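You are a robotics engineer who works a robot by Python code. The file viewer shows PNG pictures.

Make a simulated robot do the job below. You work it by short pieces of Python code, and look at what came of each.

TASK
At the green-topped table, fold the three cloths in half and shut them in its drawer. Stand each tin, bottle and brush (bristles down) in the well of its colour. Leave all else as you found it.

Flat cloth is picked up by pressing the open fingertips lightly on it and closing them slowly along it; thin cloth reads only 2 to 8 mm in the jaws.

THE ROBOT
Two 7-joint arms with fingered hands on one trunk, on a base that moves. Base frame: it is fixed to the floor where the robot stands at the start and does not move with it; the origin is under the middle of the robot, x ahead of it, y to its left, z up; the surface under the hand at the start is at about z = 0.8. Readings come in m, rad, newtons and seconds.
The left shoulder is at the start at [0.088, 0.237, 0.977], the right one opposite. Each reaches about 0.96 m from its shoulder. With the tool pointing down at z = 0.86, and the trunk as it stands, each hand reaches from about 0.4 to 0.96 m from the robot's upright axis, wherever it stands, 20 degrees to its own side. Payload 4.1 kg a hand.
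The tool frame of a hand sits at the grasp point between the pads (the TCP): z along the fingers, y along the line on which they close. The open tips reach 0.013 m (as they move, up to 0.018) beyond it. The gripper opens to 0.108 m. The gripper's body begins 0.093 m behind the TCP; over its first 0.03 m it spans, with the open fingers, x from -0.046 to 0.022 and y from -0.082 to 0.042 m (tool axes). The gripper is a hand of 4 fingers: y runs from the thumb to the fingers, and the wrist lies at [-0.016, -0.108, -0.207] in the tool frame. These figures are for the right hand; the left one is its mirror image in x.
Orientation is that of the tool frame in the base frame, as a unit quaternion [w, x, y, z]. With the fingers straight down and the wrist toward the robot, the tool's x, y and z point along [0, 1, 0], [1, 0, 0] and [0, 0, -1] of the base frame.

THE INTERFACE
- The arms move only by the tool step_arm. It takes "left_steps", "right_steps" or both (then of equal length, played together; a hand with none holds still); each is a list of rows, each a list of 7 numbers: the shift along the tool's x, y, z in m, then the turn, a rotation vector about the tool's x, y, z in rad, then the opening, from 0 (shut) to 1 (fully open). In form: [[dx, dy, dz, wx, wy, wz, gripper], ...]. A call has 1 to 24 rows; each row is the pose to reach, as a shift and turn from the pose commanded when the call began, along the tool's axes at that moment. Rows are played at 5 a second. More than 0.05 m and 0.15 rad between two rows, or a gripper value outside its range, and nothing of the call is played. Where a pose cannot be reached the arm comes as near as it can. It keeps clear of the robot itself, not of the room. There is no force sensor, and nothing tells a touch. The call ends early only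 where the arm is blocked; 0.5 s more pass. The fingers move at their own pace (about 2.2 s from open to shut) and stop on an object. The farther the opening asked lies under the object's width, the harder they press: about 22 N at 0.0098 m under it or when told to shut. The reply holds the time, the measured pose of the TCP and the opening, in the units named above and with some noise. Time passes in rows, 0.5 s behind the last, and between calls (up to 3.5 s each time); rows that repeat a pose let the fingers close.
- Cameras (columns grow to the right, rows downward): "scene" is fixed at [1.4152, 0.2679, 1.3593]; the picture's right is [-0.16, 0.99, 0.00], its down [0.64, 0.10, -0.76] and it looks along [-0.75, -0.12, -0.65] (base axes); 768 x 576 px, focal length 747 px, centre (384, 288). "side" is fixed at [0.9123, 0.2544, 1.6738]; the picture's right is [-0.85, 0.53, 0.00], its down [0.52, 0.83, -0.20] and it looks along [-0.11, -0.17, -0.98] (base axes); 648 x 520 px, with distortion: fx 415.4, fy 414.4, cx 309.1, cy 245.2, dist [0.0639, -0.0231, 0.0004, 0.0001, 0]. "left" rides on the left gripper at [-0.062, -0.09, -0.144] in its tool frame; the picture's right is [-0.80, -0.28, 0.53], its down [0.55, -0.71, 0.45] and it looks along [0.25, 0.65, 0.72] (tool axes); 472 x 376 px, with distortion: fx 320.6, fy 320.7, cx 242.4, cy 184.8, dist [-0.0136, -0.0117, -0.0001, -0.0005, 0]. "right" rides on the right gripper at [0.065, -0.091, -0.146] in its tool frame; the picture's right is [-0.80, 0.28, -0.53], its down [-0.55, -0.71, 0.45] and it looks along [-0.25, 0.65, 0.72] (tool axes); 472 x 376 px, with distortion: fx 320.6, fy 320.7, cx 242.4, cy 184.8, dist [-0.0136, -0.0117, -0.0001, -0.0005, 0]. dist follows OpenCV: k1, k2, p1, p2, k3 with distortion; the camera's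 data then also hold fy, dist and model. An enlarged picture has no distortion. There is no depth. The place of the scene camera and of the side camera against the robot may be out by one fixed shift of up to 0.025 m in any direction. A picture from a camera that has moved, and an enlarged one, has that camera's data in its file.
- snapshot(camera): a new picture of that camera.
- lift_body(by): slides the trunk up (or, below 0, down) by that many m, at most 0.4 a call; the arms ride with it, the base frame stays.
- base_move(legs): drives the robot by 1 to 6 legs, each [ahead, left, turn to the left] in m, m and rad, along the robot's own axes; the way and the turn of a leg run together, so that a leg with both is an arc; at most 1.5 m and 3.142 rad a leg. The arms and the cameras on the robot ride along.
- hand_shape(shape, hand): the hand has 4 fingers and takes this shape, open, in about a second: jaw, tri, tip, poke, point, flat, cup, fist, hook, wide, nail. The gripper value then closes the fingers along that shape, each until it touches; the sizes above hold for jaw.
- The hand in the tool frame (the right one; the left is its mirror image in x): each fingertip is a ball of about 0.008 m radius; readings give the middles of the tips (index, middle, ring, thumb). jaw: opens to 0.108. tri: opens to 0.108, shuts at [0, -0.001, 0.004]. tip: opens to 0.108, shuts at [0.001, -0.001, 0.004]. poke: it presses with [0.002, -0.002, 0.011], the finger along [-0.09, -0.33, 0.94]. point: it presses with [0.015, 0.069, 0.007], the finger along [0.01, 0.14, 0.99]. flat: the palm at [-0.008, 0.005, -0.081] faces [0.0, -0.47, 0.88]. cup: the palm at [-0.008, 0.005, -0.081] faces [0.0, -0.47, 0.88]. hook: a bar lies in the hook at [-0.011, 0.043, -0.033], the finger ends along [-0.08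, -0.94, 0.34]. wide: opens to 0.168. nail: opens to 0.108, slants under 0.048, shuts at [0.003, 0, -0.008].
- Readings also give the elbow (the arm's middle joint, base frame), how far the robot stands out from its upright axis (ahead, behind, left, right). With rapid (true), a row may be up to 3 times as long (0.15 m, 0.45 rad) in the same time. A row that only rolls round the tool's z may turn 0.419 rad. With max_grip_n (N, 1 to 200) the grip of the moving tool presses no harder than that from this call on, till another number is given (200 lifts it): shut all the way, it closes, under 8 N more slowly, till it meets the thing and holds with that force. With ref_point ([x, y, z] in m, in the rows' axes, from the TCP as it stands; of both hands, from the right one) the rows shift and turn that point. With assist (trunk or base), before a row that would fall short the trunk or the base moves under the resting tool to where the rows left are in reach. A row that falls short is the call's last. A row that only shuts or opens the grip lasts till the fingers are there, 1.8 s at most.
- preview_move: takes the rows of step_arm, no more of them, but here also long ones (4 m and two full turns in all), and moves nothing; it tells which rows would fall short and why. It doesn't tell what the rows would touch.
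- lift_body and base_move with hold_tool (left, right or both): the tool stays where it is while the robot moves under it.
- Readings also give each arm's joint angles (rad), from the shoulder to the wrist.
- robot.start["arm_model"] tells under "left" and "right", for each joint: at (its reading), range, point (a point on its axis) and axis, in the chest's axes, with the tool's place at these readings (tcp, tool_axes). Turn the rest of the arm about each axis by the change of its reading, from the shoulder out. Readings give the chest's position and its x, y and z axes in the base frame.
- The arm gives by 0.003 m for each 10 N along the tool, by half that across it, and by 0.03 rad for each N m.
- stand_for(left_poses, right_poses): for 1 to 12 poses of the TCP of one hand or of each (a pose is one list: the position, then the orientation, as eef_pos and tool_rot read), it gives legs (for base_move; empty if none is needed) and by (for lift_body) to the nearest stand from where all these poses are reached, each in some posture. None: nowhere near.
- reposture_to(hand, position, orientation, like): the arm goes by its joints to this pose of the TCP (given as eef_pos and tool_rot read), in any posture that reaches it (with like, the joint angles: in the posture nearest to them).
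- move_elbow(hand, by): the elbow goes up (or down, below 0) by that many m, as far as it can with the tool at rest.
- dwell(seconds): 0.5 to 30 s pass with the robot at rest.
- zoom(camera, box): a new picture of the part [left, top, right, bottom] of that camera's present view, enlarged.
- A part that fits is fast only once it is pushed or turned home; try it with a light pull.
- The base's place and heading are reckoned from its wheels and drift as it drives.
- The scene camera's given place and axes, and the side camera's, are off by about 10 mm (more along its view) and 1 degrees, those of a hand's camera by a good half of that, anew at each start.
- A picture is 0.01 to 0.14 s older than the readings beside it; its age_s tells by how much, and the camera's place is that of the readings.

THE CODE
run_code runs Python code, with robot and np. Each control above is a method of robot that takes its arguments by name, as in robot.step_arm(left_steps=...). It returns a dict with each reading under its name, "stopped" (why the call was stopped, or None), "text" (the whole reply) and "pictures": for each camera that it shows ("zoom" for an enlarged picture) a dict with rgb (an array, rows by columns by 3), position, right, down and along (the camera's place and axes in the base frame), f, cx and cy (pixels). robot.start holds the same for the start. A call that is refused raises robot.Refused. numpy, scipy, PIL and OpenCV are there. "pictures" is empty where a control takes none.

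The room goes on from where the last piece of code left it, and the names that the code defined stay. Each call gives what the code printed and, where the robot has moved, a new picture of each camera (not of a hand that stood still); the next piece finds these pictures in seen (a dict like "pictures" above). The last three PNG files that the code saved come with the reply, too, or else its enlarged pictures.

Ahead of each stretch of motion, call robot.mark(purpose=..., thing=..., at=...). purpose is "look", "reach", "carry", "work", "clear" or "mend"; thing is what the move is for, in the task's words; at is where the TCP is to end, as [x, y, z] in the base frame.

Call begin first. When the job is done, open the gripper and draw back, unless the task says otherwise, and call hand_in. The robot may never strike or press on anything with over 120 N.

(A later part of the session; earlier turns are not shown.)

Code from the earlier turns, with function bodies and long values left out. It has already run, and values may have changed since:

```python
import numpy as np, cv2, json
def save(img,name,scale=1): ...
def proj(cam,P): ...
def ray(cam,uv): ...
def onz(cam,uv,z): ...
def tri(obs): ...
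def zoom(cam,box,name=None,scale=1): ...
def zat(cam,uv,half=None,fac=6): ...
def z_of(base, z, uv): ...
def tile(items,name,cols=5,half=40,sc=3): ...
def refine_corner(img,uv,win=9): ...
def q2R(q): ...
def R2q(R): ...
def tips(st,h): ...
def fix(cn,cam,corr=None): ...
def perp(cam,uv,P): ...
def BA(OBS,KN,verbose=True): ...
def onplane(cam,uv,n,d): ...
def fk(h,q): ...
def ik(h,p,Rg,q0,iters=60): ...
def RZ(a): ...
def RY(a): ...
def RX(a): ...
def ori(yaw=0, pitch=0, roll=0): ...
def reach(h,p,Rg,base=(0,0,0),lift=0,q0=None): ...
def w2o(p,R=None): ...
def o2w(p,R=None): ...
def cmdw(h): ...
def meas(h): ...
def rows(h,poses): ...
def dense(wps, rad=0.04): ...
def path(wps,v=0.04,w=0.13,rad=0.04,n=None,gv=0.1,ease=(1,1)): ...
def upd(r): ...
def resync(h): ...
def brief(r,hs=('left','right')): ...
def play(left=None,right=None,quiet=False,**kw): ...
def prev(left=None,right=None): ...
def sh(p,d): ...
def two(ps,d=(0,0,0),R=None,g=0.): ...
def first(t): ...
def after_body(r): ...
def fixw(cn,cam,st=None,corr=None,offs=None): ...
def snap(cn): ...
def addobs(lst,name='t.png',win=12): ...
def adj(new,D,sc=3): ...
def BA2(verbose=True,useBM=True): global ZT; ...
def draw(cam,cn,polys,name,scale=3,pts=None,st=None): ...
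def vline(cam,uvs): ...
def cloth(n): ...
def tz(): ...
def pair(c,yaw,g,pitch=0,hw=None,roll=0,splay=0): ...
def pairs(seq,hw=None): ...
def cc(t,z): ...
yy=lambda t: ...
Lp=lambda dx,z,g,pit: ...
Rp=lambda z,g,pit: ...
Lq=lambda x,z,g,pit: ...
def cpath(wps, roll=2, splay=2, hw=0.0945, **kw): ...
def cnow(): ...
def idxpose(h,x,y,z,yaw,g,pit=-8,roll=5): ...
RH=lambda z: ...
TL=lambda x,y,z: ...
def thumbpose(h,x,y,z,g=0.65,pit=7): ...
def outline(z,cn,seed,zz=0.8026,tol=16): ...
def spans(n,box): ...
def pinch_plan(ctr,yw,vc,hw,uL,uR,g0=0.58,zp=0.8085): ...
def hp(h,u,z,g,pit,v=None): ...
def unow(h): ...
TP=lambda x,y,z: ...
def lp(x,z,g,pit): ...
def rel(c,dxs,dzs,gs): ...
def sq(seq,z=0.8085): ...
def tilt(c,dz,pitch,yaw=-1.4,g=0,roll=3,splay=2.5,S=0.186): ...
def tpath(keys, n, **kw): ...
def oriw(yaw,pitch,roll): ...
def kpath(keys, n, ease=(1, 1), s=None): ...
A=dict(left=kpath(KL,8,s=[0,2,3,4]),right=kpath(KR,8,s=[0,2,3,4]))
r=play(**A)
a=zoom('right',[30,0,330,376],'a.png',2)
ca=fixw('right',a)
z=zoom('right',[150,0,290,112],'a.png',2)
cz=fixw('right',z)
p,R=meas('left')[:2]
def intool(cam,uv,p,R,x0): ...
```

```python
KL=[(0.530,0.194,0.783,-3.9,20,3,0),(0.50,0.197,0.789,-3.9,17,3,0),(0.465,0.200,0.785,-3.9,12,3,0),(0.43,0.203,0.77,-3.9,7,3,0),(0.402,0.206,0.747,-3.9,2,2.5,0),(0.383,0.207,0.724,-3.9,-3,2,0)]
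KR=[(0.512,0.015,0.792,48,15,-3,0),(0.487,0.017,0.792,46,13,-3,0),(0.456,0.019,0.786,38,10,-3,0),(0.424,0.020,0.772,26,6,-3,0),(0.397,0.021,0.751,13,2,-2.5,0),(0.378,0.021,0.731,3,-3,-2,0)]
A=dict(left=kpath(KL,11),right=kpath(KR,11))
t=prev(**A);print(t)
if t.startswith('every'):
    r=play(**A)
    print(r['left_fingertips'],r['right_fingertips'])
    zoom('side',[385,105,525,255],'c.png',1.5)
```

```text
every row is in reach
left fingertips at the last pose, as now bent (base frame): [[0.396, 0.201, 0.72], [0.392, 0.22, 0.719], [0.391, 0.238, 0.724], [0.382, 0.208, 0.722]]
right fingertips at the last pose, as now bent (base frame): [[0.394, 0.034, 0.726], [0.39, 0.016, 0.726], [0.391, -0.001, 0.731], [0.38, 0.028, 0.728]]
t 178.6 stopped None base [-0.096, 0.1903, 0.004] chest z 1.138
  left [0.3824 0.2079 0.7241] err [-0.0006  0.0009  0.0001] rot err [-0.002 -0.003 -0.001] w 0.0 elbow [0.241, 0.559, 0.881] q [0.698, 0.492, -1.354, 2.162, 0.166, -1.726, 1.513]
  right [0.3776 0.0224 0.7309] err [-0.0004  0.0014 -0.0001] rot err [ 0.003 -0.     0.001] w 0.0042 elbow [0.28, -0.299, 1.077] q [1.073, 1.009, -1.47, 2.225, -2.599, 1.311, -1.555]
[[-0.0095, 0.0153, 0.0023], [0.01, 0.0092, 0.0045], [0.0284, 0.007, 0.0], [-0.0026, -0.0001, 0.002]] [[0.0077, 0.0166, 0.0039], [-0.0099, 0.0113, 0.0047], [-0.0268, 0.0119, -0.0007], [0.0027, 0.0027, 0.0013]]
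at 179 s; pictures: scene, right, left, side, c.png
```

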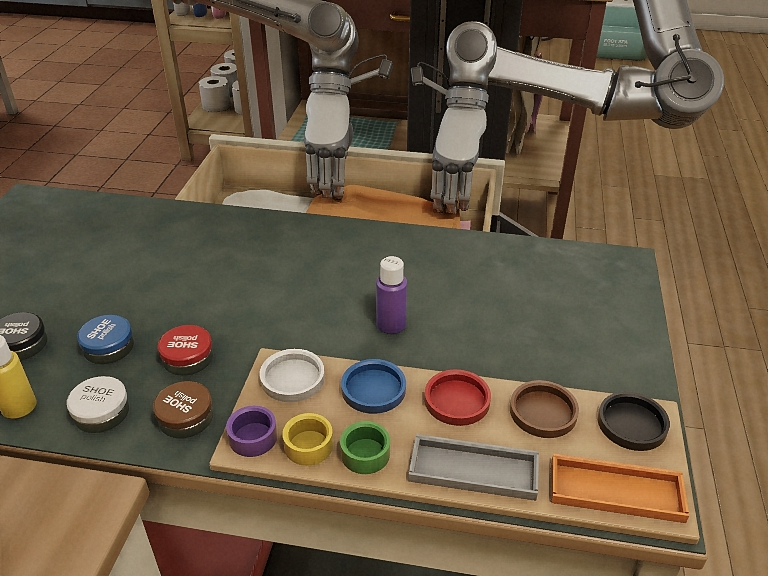

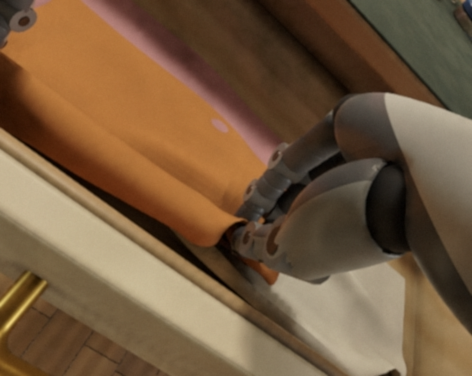

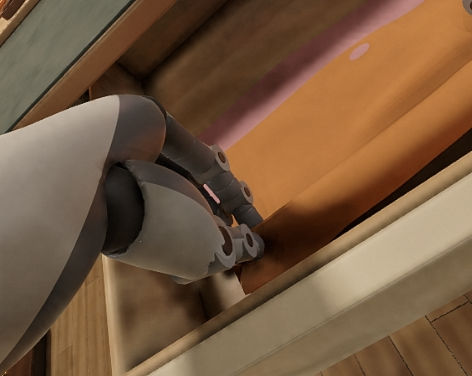

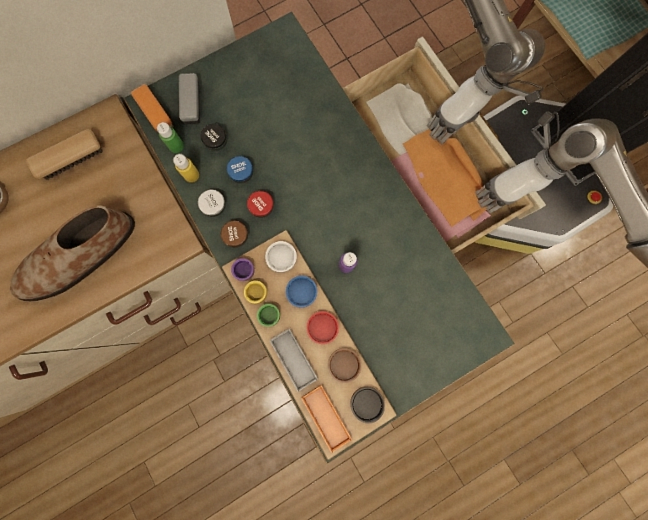

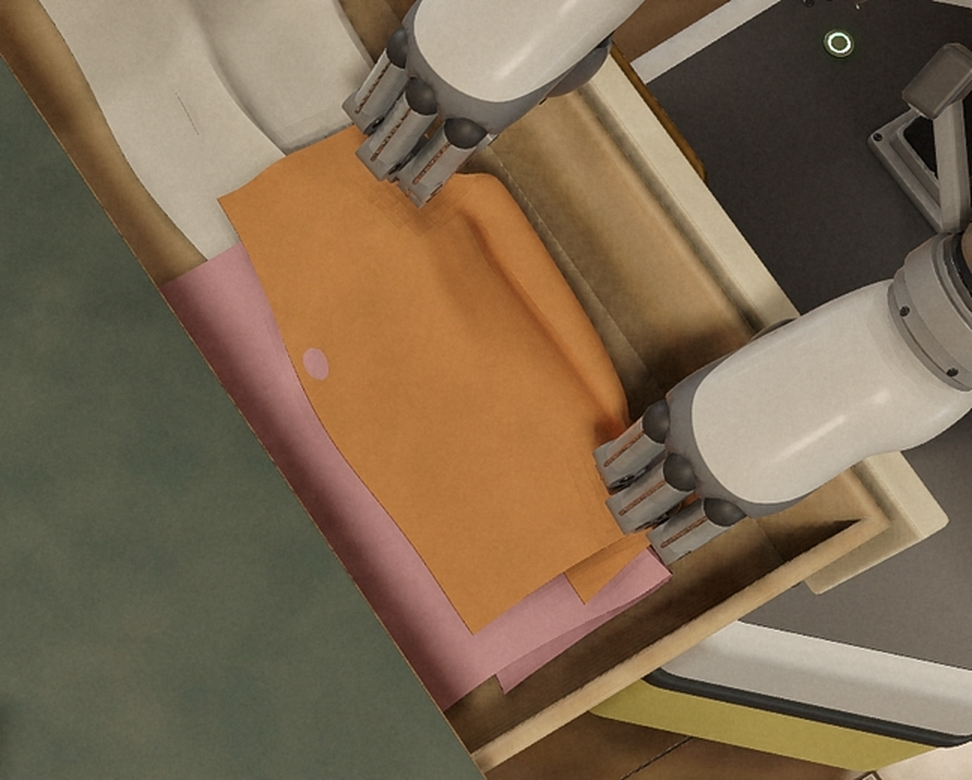

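```python
z=zoom('side',[385,105,525,255]);ci=fixw('side',z)
for nm,uv in(('nl',(583,602)),('fl',(472,632)),('fr',(218,198)),('spot',(315,363)),('cross',(565,572)),('fold',(560,270)),('fold',(490,175)),('fold',(625,400))): print(nm,onz(ci,np.array(uv)/1.5,0.70 if nm!='fold' else 0.72))
a=zoom('left',[150,100,472,376],'a.png',2);b=zoom('right',[0,0,330,330],'b.png',2);c=zoom('scene',[280,150,500,250],'c.png')
```

```text
nl [[0.4416 0.2368 0.7   ]]
fl [[0.4943 0.221  0.7   ]]
fr [[ 0.4714 -0.0224  0.7   ]]
spot [[0.4801 0.0727 0.7   ]]
cross [[0.4401 0.2206 0.7   ]]
fold [[0.3635 0.0997 0.72  ]]
fold [[0.3631 0.0426 0.72  ]]
fold [[0.3762 0.1684 0.72  ]]
at 179 s; pictures: a.png, b.png, c.png
```

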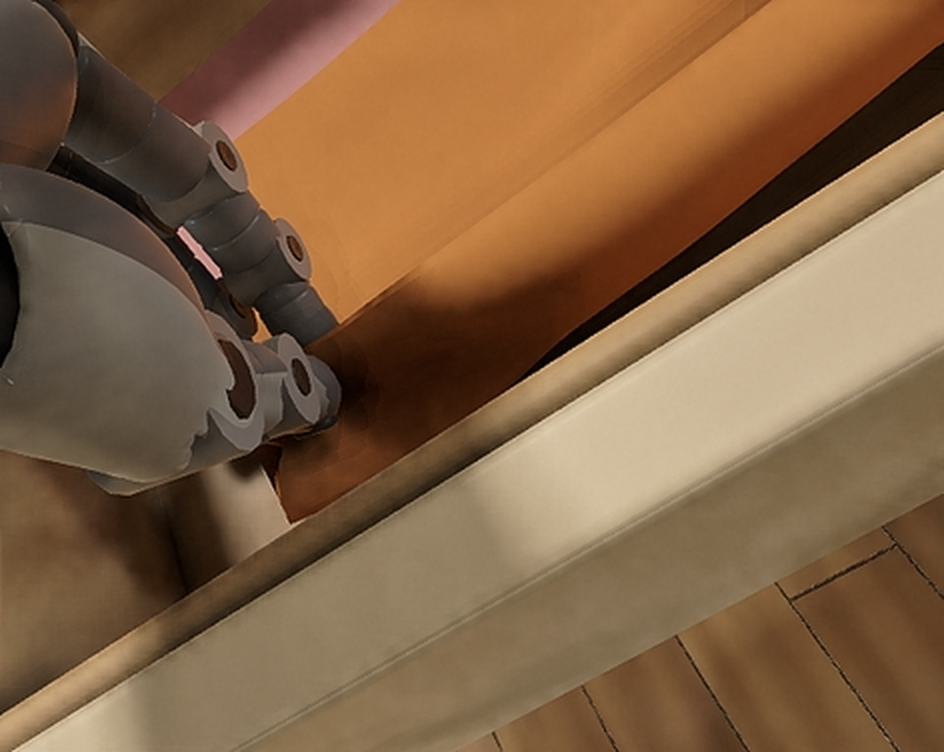

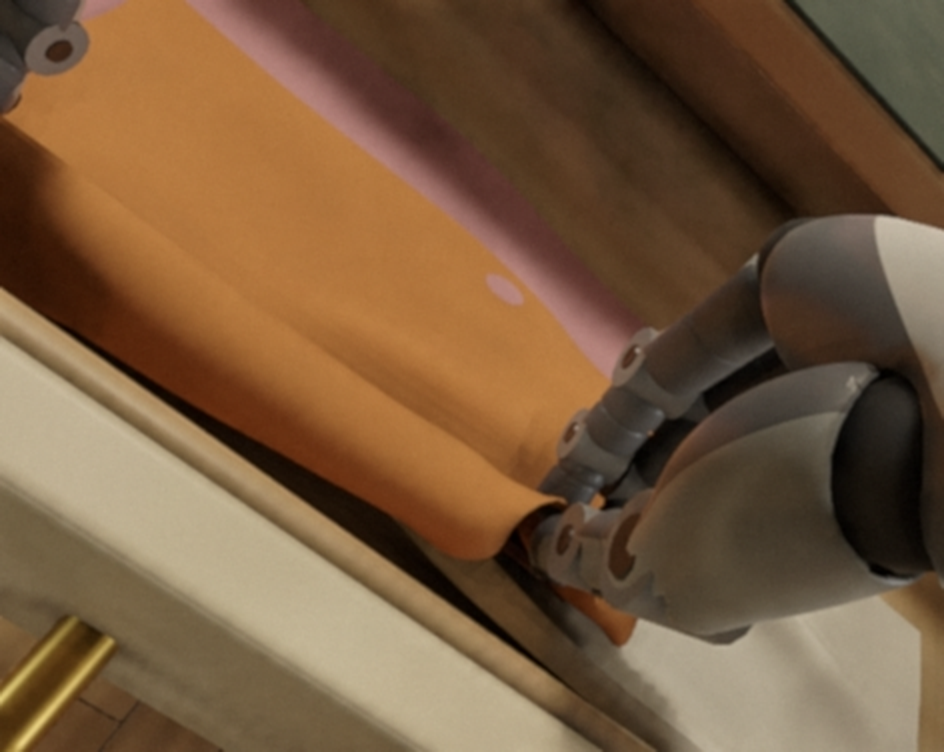

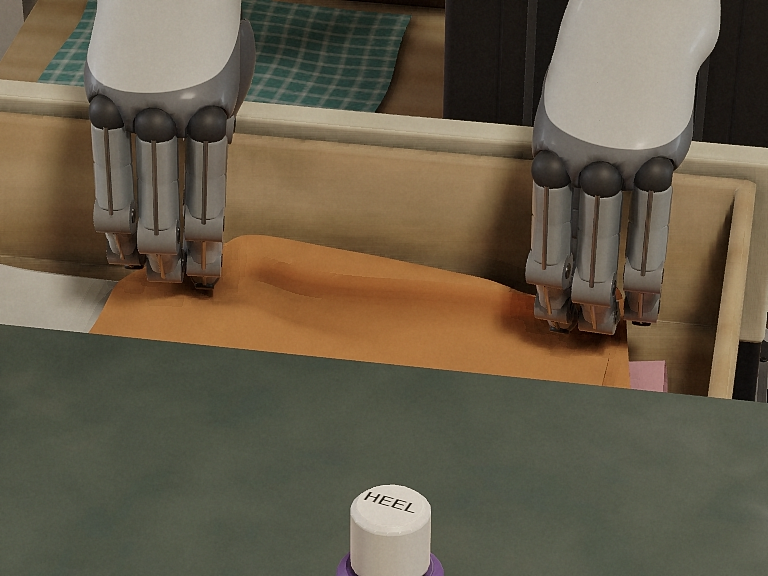

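```python
a=zoom('side',[445,180,505,228],'a.png',1.5);b=zoom('left',[200,190,330,294],'b.png',2);c=zoom('right',[190,190,310,286],'c.png',2)
```

```text
at 179 s; pictures: a.png, b.png, c.png
```

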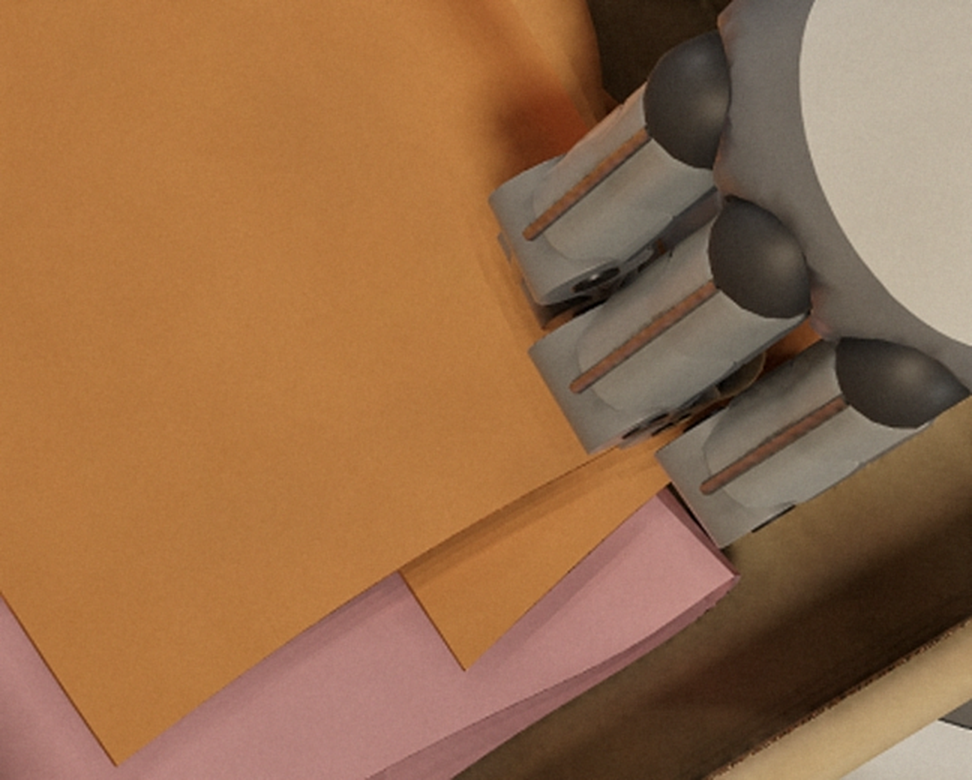

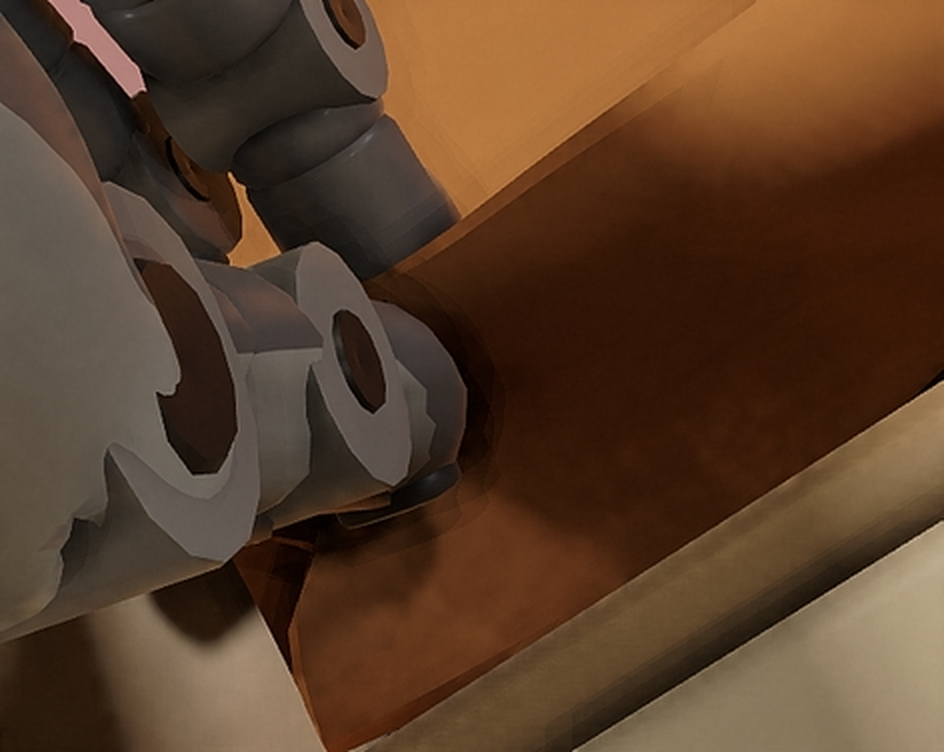

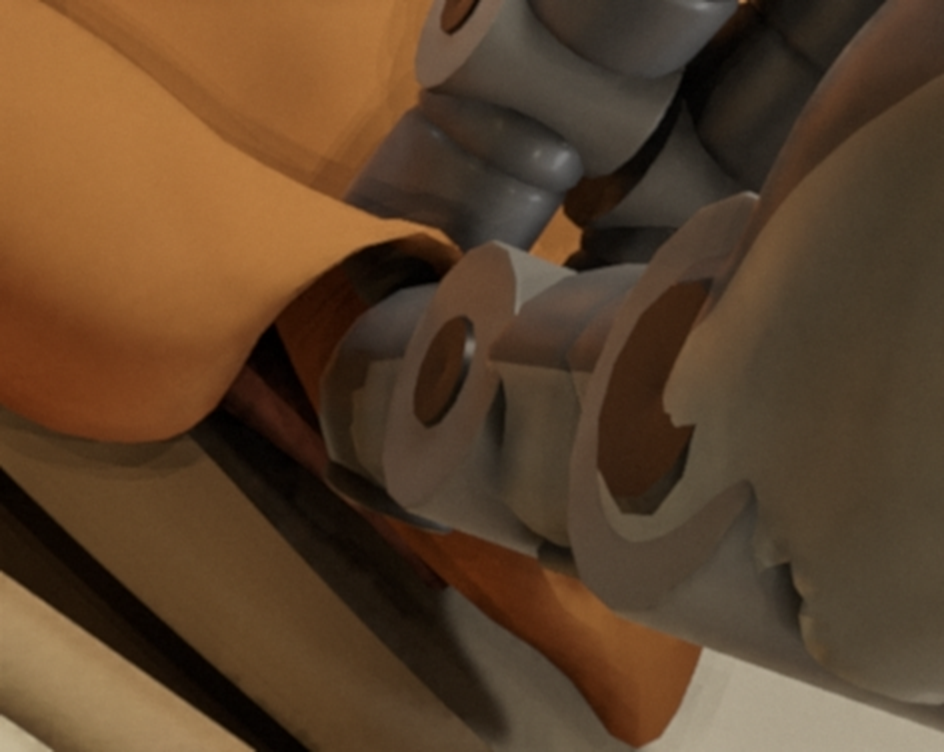

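```python
cs_=fixw('side',snap('side'))
for nm,uv in(('black',(214,136)),('blue',(240,169)),('red',(260,203))): print(nm,onz(cs_,uv,0.82))
KL=[(0.383,0.207,0.724,-3.9,-3,2,0),(0.402,0.205,0.79,-3.9,0,3,0),(0.46,0.203,0.89,-3.9,3,3,0),(0.555,0.203,0.948,-3.9,6,3,0),(0.655,0.203,0.945,-3.9,12,3,0),(0.692,0.203,0.90,-3.9,15,3,0)]
KR=[(0.378,0.021,0.731,3,-3,-2,0),(0.397,0.021,0.795,14,0,-3,0),(0.455,0.024,0.892,38,3,-3,0),(0.55,0.025,0.948,50,5,-3,0),(0.65,0.025,0.945,52,8,-3,0),(0.687,0.025,0.905,52,10,-3,0)]
S=[0,0.8,2,3.1,4.1,4.9]
A=dict(left=kpath(KL,17,s=S),right=kpath(KR,17,s=S))
print(prev(**A))
```

```text
black [[ 0.8732 -0.2284  0.82  ]]
blue [[ 0.8632 -0.1302  0.82  ]]
red [[ 0.8658 -0.0393  0.82  ]]
every row is in reach
left fingertips at the last pose, as now bent (base frame): [[0.706, 0.199, 0.901], [0.701, 0.218, 0.899], [0.699, 0.236, 0.904], [0.691, 0.206, 0.898]]
right fingertips at the last pose, as now bent (base frame): [[0.693, 0.048, 0.902], [0.703, 0.034, 0.904], [0.714, 0.023, 0.911], [0.687, 0.035, 0.904]]
at 179 s; pictures: scene, side
```

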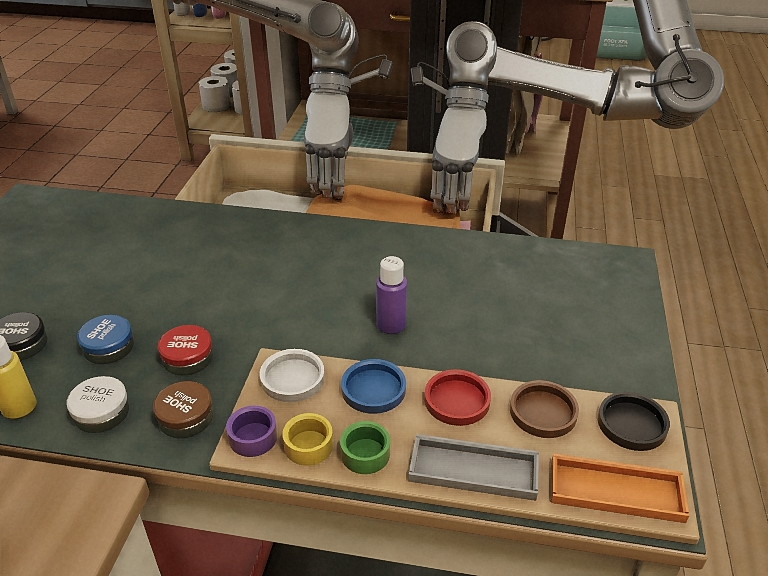

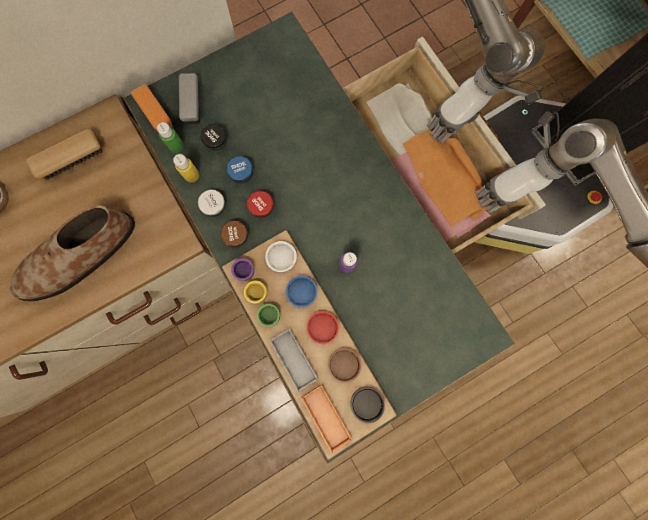

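```python
yl,yr=0.092,-0.086
KL=[(0.383,0.207,0.724,-3.9,-3,2,0),(0.402,0.205,0.79,-3.9,0,3,0),(0.46,0.185,0.89,-3.9,3,3,0),(0.565,0.135,0.948,-3.9,6,3,0),(0.69,yl+0.002,0.945,-3.9,12,3,0),(0.74,yl,0.90,-3.9,15,3,0)]
KR=[(0.378,0.021,0.731,3,-3,-2,0),(0.397,0.021,0.795,14,0,-3,0),(0.455,0.006,0.892,38,3,-3,0),(0.56,-0.043,0.948,50,5,-3,0),(0.685,yr+0.002,0.945,52,8,-3,0),(0.735,yr,0.905,52,10,-3,0)]
S=[0,0.8,2,3.2,4.4,5.2]
A=dict(left=kpath(KL,18,s=S),right=kpath(KR,18,s=S))
print(prev(**A))
K2L=[KL[-1],(0.72,yl,0.85,-3.9,15,3,0),(0.53,yl+.002,0.82,-3.9,6,3,0),(0.47,yl+.002,0.745,-3.9,4,2,0),(0.39,yl+.002,0.73,-3.9,0,2,0)]
K2R=[KR[-1],(0.715,yr,0.85,45,10,-3,0),(0.525,yr-.006,0.82,5,6,-3,0),(0.465,yr-.006,0.745,3,4,-2,0),(0.385,yr-.006,0.73,3,0,-2,0)]
B=dict(left=kpath(KL,6,s=S)+kpath(K2L,12),right=kpath(KR,6,s=S)+kpath(K2R,12))
print(prev(**B))
```

```text
right hand would fall short: row 10, 11, 12, 13, 14, 15, 16, 17, 18 (row 10: joint 7 at its end (1 is at the shoulder); short by 0.037 m and 0.052 rad; another posture of the arm reaches the last pose; with assist the robot looks for a place from which the rows are in reach)
left fingertips at the last pose, as now bent (base frame): [[0.755, 0.088, 0.901], [0.75, 0.107, 0.899], [0.748, 0.125, 0.904], [0.74, 0.095, 0.899]]
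right fingertips at the last pose, as now bent (base frame): [[0.741, -0.063, 0.902], [0.751, -0.077, 0.905], [0.763, -0.088, 0.912], [0.735, -0.076, 0.904]]
right hand would fall short: row 4, 5, 6, 7, 8, 9, 10, 11 (row 4: joint 7 at its end (1 is at the shoulder); short by 0.132 m and 0.105 rad; another posture of the arm reaches the last pose; with assist the robot looks for a place from which the rows are in reach)
left fingertips at the last pose, as now bent (base frame): [[0.404, 0.088, 0.727], [0.399, 0.107, 0.725], [0.399, 0.125, 0.731], [0.39, 0.095, 0.728]]
right fingertips at the last pose, as now bent (base frame): [[0.402, -0.08, 0.725], [0.398, -0.097, 0.726], [0.398, -0.114, 0.73], [0.388, -0.085, 0.728]]
at 179 s; pictures: scene, side
```

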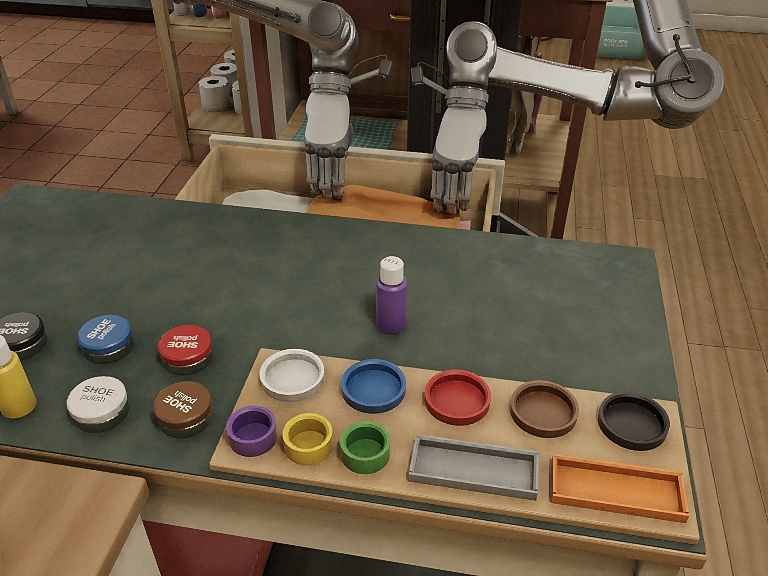

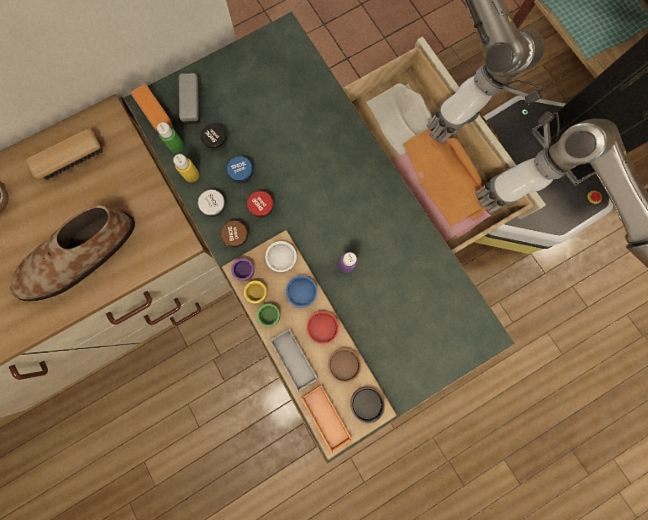

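```python
KL=[(0.383,0.207,0.724,-3.9,-3,2,0),(0.402,0.205,0.79,-3.9,0,3,0),(0.46,0.205,0.89,-3.9,3,3,0),(0.555,0.205,0.948,-3.9,6,3,0),(0.66,0.205,0.945,-3.9,12,3,0),(0.697,0.205,0.897,-3.9,14,3,0)]
KR=[(0.378,0.021,0.731,3,-3,-2,0),(0.397,0.021,0.795,14,0,-3,0),(0.455,0.025,0.892,38,3,-3,0),(0.55,0.027,0.948,50,5,-3,0),(0.655,0.027,0.945,52,8,-3,0),(0.692,0.027,0.903,52,10,-3,0)]
S=[0,0.8,2,3.1,4.1,4.9]
A=dict(left=kpath(KL,17,s=S),right=kpath(KR,17,s=S))
t=prev(**A);print(t)
if t.startswith('every'):
    robot.mark(purpose='mend',thing='orange cloth',at=[0.695,0.116,0.90])
    r=play(**A)
    print(r['left_fingertips'],r['right_fingertips'])
    a=zoom('right',[30,0,330,376],'a.png',2)
```

```text
every row is in reach
left fingertips at the last pose, as now bent (base frame): [[0.711, 0.201, 0.898], [0.706, 0.22, 0.895], [0.704, 0.238, 0.901], [0.696, 0.208, 0.895]]
right fingertips at the last pose, as now bent (base frame): [[0.698, 0.05, 0.9], [0.708, 0.036, 0.902], [0.719, 0.025, 0.909], [0.692, 0.037, 0.902]]
t 183.4 stopped None base [-0.096, 0.1903, 0.004] chest z 1.1378
  left [0.6963 0.2066 0.8975] err [-0.0007  0.0016  0.0005] rot err [ 0.004 -0.001  0.001] w 0.0 elbow [0.351, 0.503, 1.02] q [1.145, 0.449, -1.112, 1.525, 0.356, -1.333, 1.211]
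  right [0.6918 0.0283 0.9031] err [-0.0002  0.0013  0.0001] rot err [0.    0.002 0.   ] w 0.0042 elbow [0.347, -0.096, 1.327] q [2.012, 0.63, -2.51, 1.293, -2.669, -0.274, -1.494]
[[-0.0095, 0.0153, 0.0023], [0.01, 0.0092, 0.0045], [0.0284, 0.007, 0.0], [-0.0026, -0.0001, 0.002]] [[0.0079, 0.0163, 0.0033], [-0.0099, 0.0113, 0.0047], [-0.0268, 0.0119, -0.0007], [0.0027, 0.0027, 0.0013]]
at 184 s; pictures: scene, right, left, side, a.png
```

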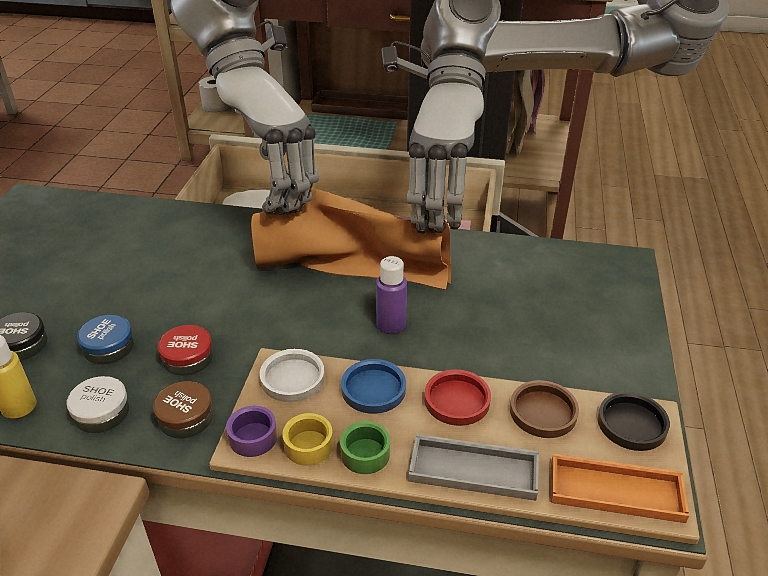

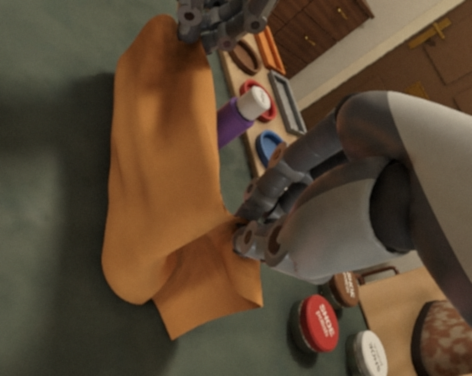

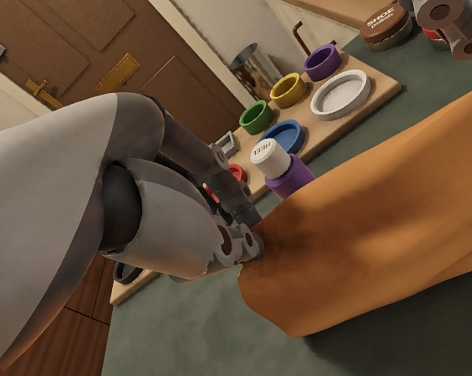

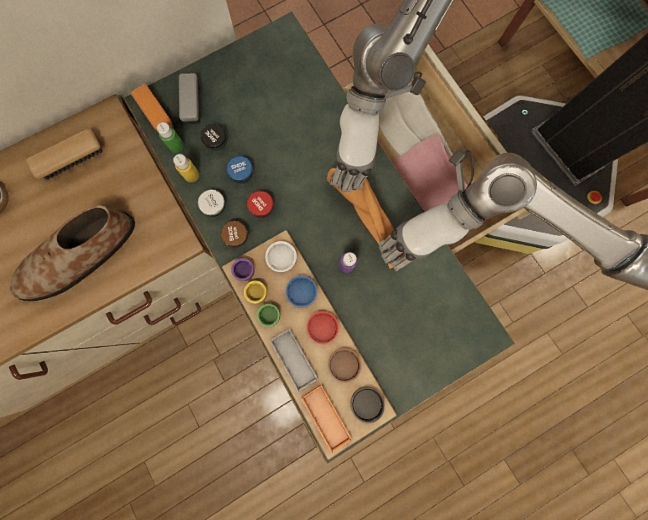

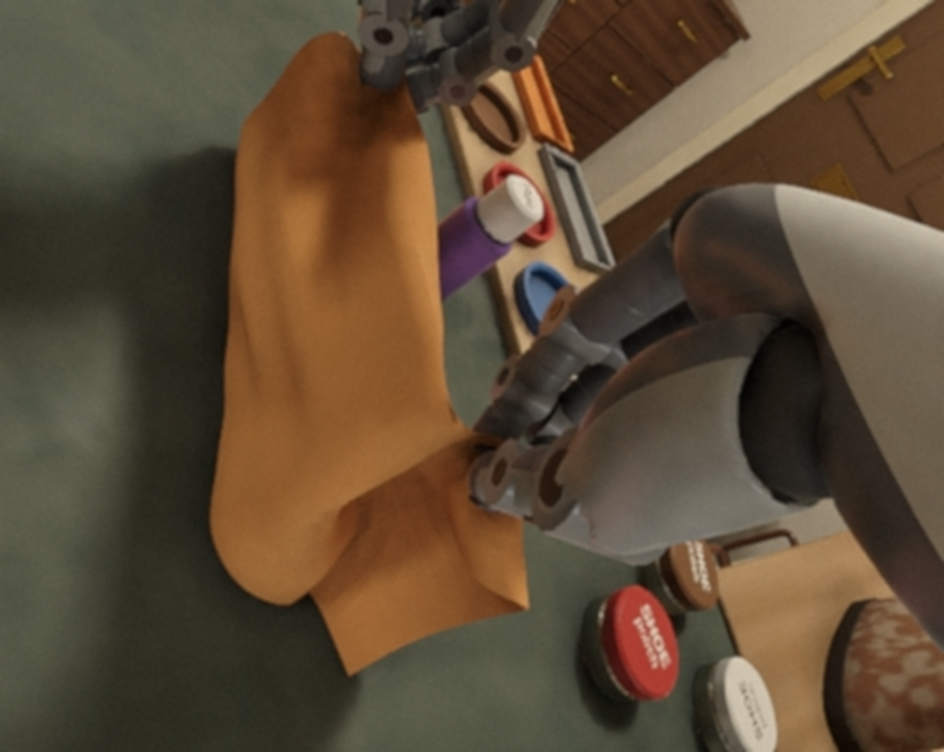

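```python
zsc=zoom('scene',[235,160,475,310],'b.png',1.3);zsi=zoom('side',[315,155,425,280],'c.png',1.5);zl=zoom('left',[200,150,472,376],'a.png',2)
```

```text
at 184 s; pictures: b.png, c.png, a.png
```

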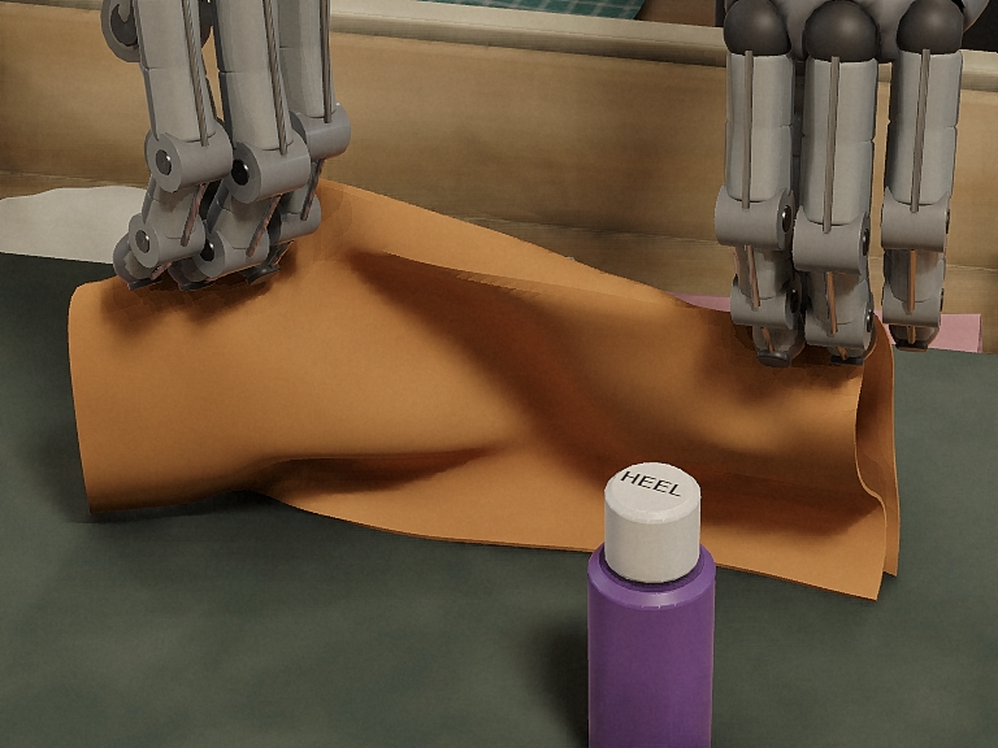

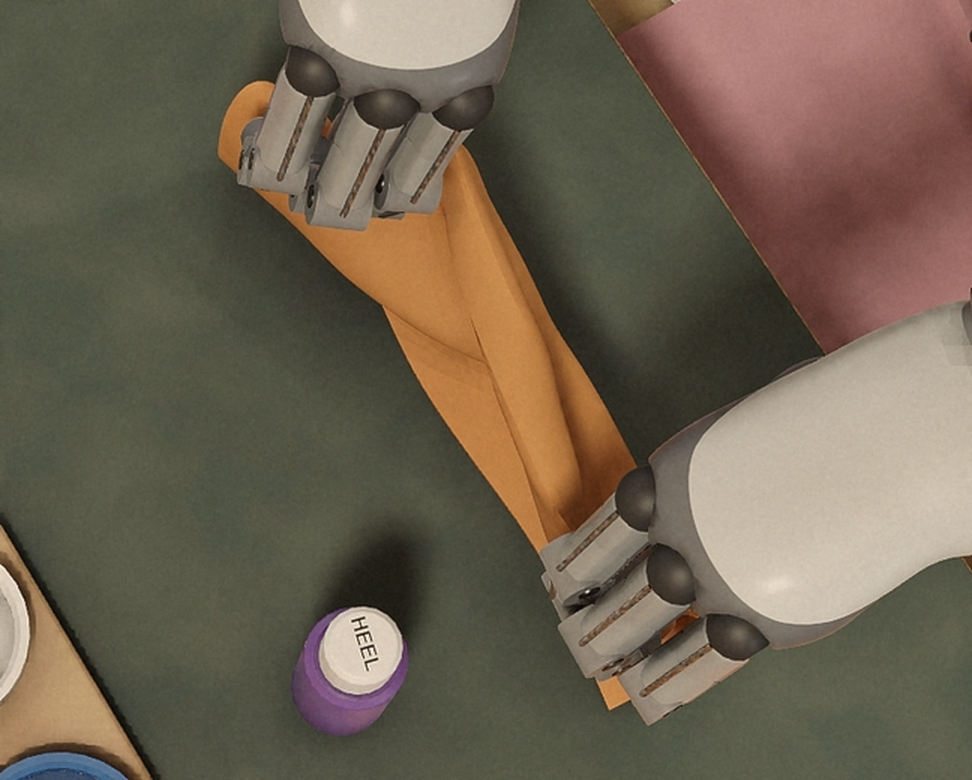

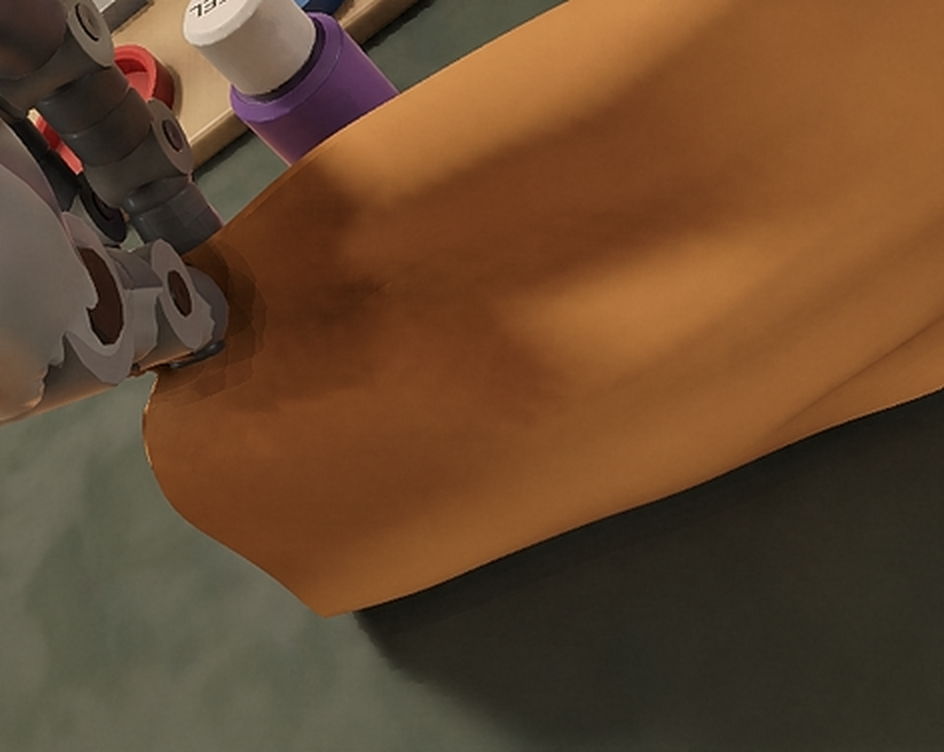

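```python
KL=[(0.697,0.205,0.897,-3.9,14,3,0),(0.668,0.205,0.889,-3.9,14,3,0),(0.635,0.205,0.866,-3.9,13,3,0),(0.595,0.206,0.84,-3.9,11,3,0),(0.565,0.207,0.828,-3.9,9,3,0),(0.535,0.208,0.823,-3.9,7,3,0)]
KR=[(0.692,0.027,0.903,52,10,-3,0),(0.663,0.027,0.893,52,10,-3,0),(0.63,0.027,0.868,50,10,-3,0),(0.59,0.026,0.841,40,9,-3,0),(0.56,0.024,0.829,22,8,-3,0),(0.53,0.022,0.824,3,7,-3,0)]
S=[0,1,2,3.1,4.3,5.5]
A=dict(left=kpath(KL,14,s=S),right=kpath(KR,14,s=S))
t=prev(**A);print(t)
if t.startswith('every'):
    robot.mark(purpose='carry',thing='orange cloth',at=[0.39,0.115,0.73])
    r=play(**A)
    print(r['left_fingertips'],r['right_fingertips'])
    zsc=zoom('scene',[255,160,485,300],'b.png',1.3);zsi=zoom('side',[340,135,480,275],'c.png',1.5)
```

```text
every row is in reach
left fingertips at the last pose, as now bent (base frame): [[0.549, 0.203, 0.821], [0.544, 0.222, 0.82], [0.543, 0.24, 0.826], [0.534, 0.21, 0.821]]
right fingertips at the last pose, as now bent (base frame): [[0.547, 0.036, 0.821], [0.543, 0.017, 0.822], [0.542, 0.0, 0.827], [0.533, 0.03, 0.823]]
t 186.9 stopped None base [-0.096, 0.1903, 0.004] chest z 1.1382
  left [0.535  0.2089 0.8229] err [-0.      0.0009 -0.0001] rot err [-0.002  0.001  0.002] w 0.0 elbow [0.302, 0.542, 0.945] q [0.908, 0.494, -1.162, 1.965, 0.26, -1.623, 1.349]
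  right [0.5291 0.0229 0.8234] err [-0.0009  0.0009 -0.0006] rot err [ 0.004 -0.001 -0.   ] w 0.0045 elbow [0.329, -0.229, 1.239] q [1.655, 0.948, -1.894, 1.965, -2.456, 0.993, -1.4]
[[-0.0095, 0.0153, 0.0023], [0.01, 0.0092, 0.0045], [0.0284, 0.007, 0.0], [-0.0026, -0.0001, 0.002]] [[0.0069, 0.0162, 0.0043], [-0.0091, 0.0118, 0.0042], [-0.0268, 0.0119, -0.0007], [0.0027, 0.0027, 0.0013]]
at 187 s; pictures: scene, right, left, side, b.png, c.png
```

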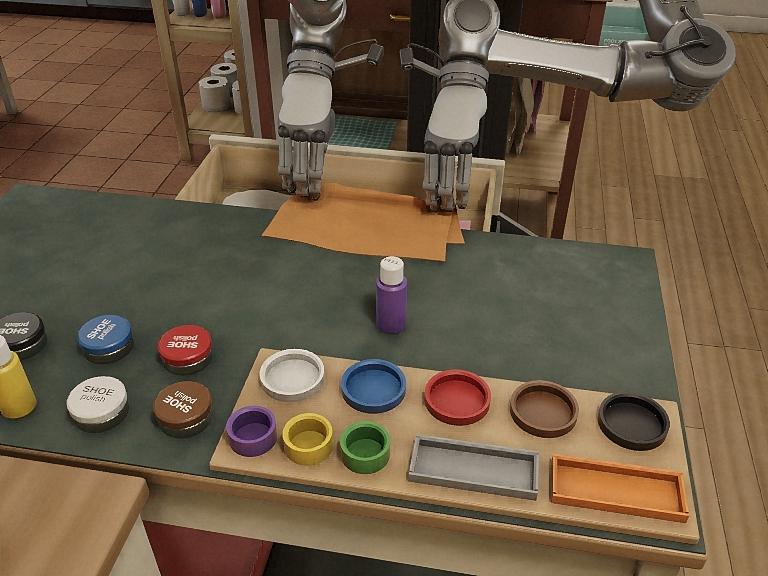

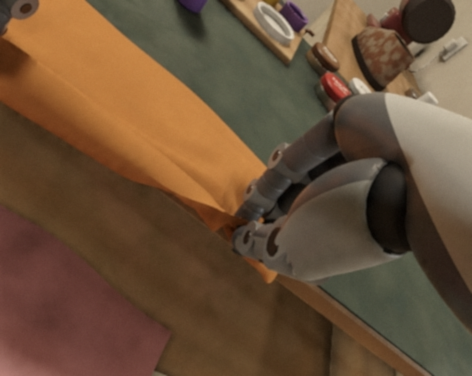

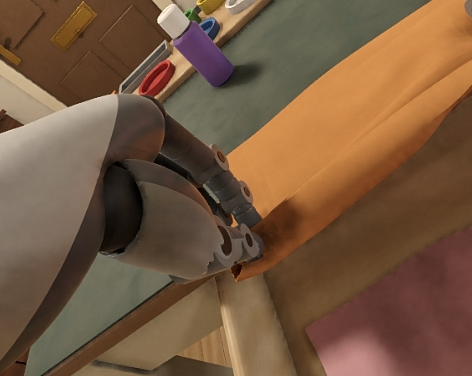

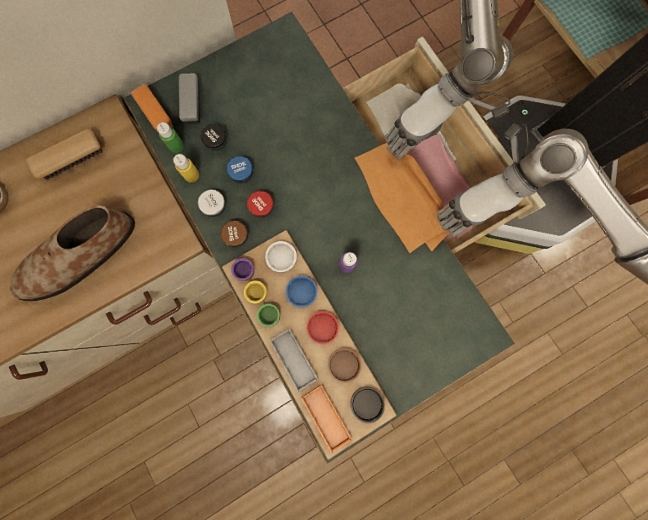

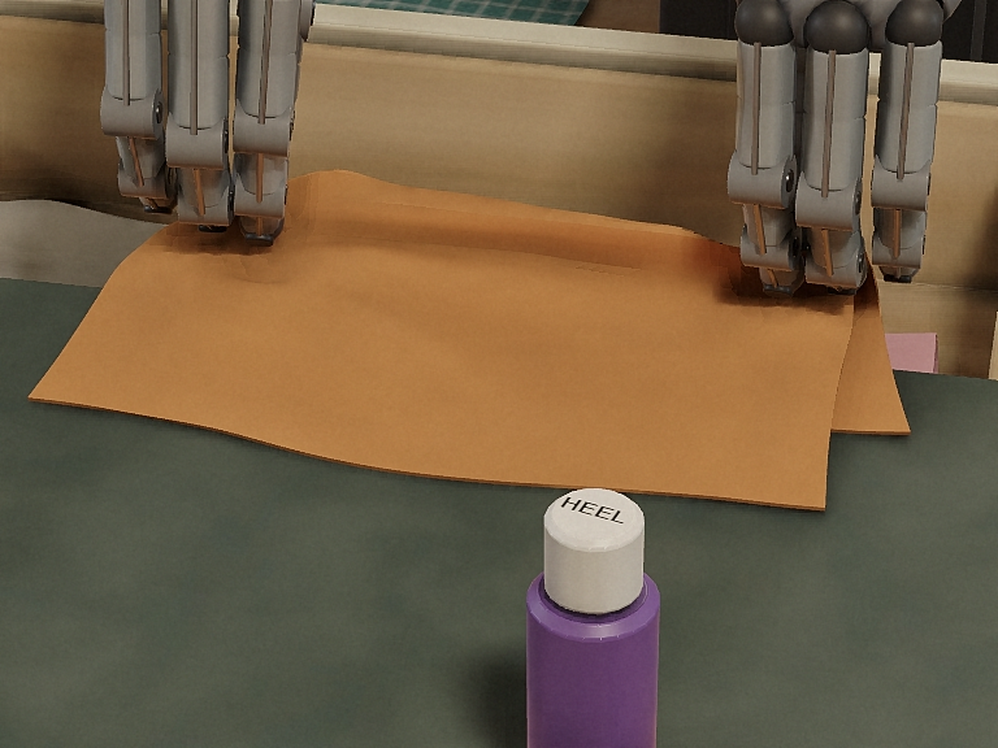

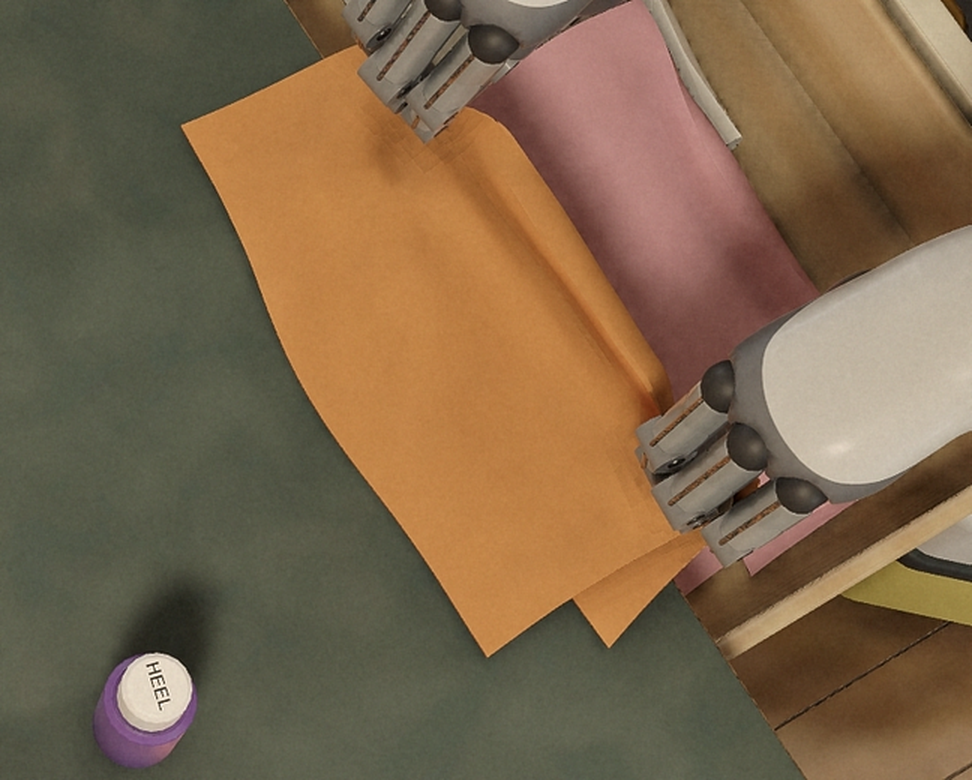

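```python
ci=fixw('side',zsi)
for nm,uv in(('nl',(609,648)),('fl',(488,657)),('fr',(181,125)),('cross',(572,600))): print(nm,onz(ci,np.array(uv)/1.5,0.803))
zoom('scene',[255,180,365,262],'a.png',1.3);zoom('right',[130,150,300,300],'b.png',2);zoom('left',[200,170,380,314],'c.png',2);None
```

```text
nl [[0.6056 0.2466 0.803 ]]
fl [[0.6476 0.2246 0.803 ]]
fr [[ 0.628  -0.0235  0.803 ]]
cross [[0.6068 0.2233 0.803 ]]
at 187 s; pictures: a.png, b.png, c.png
```

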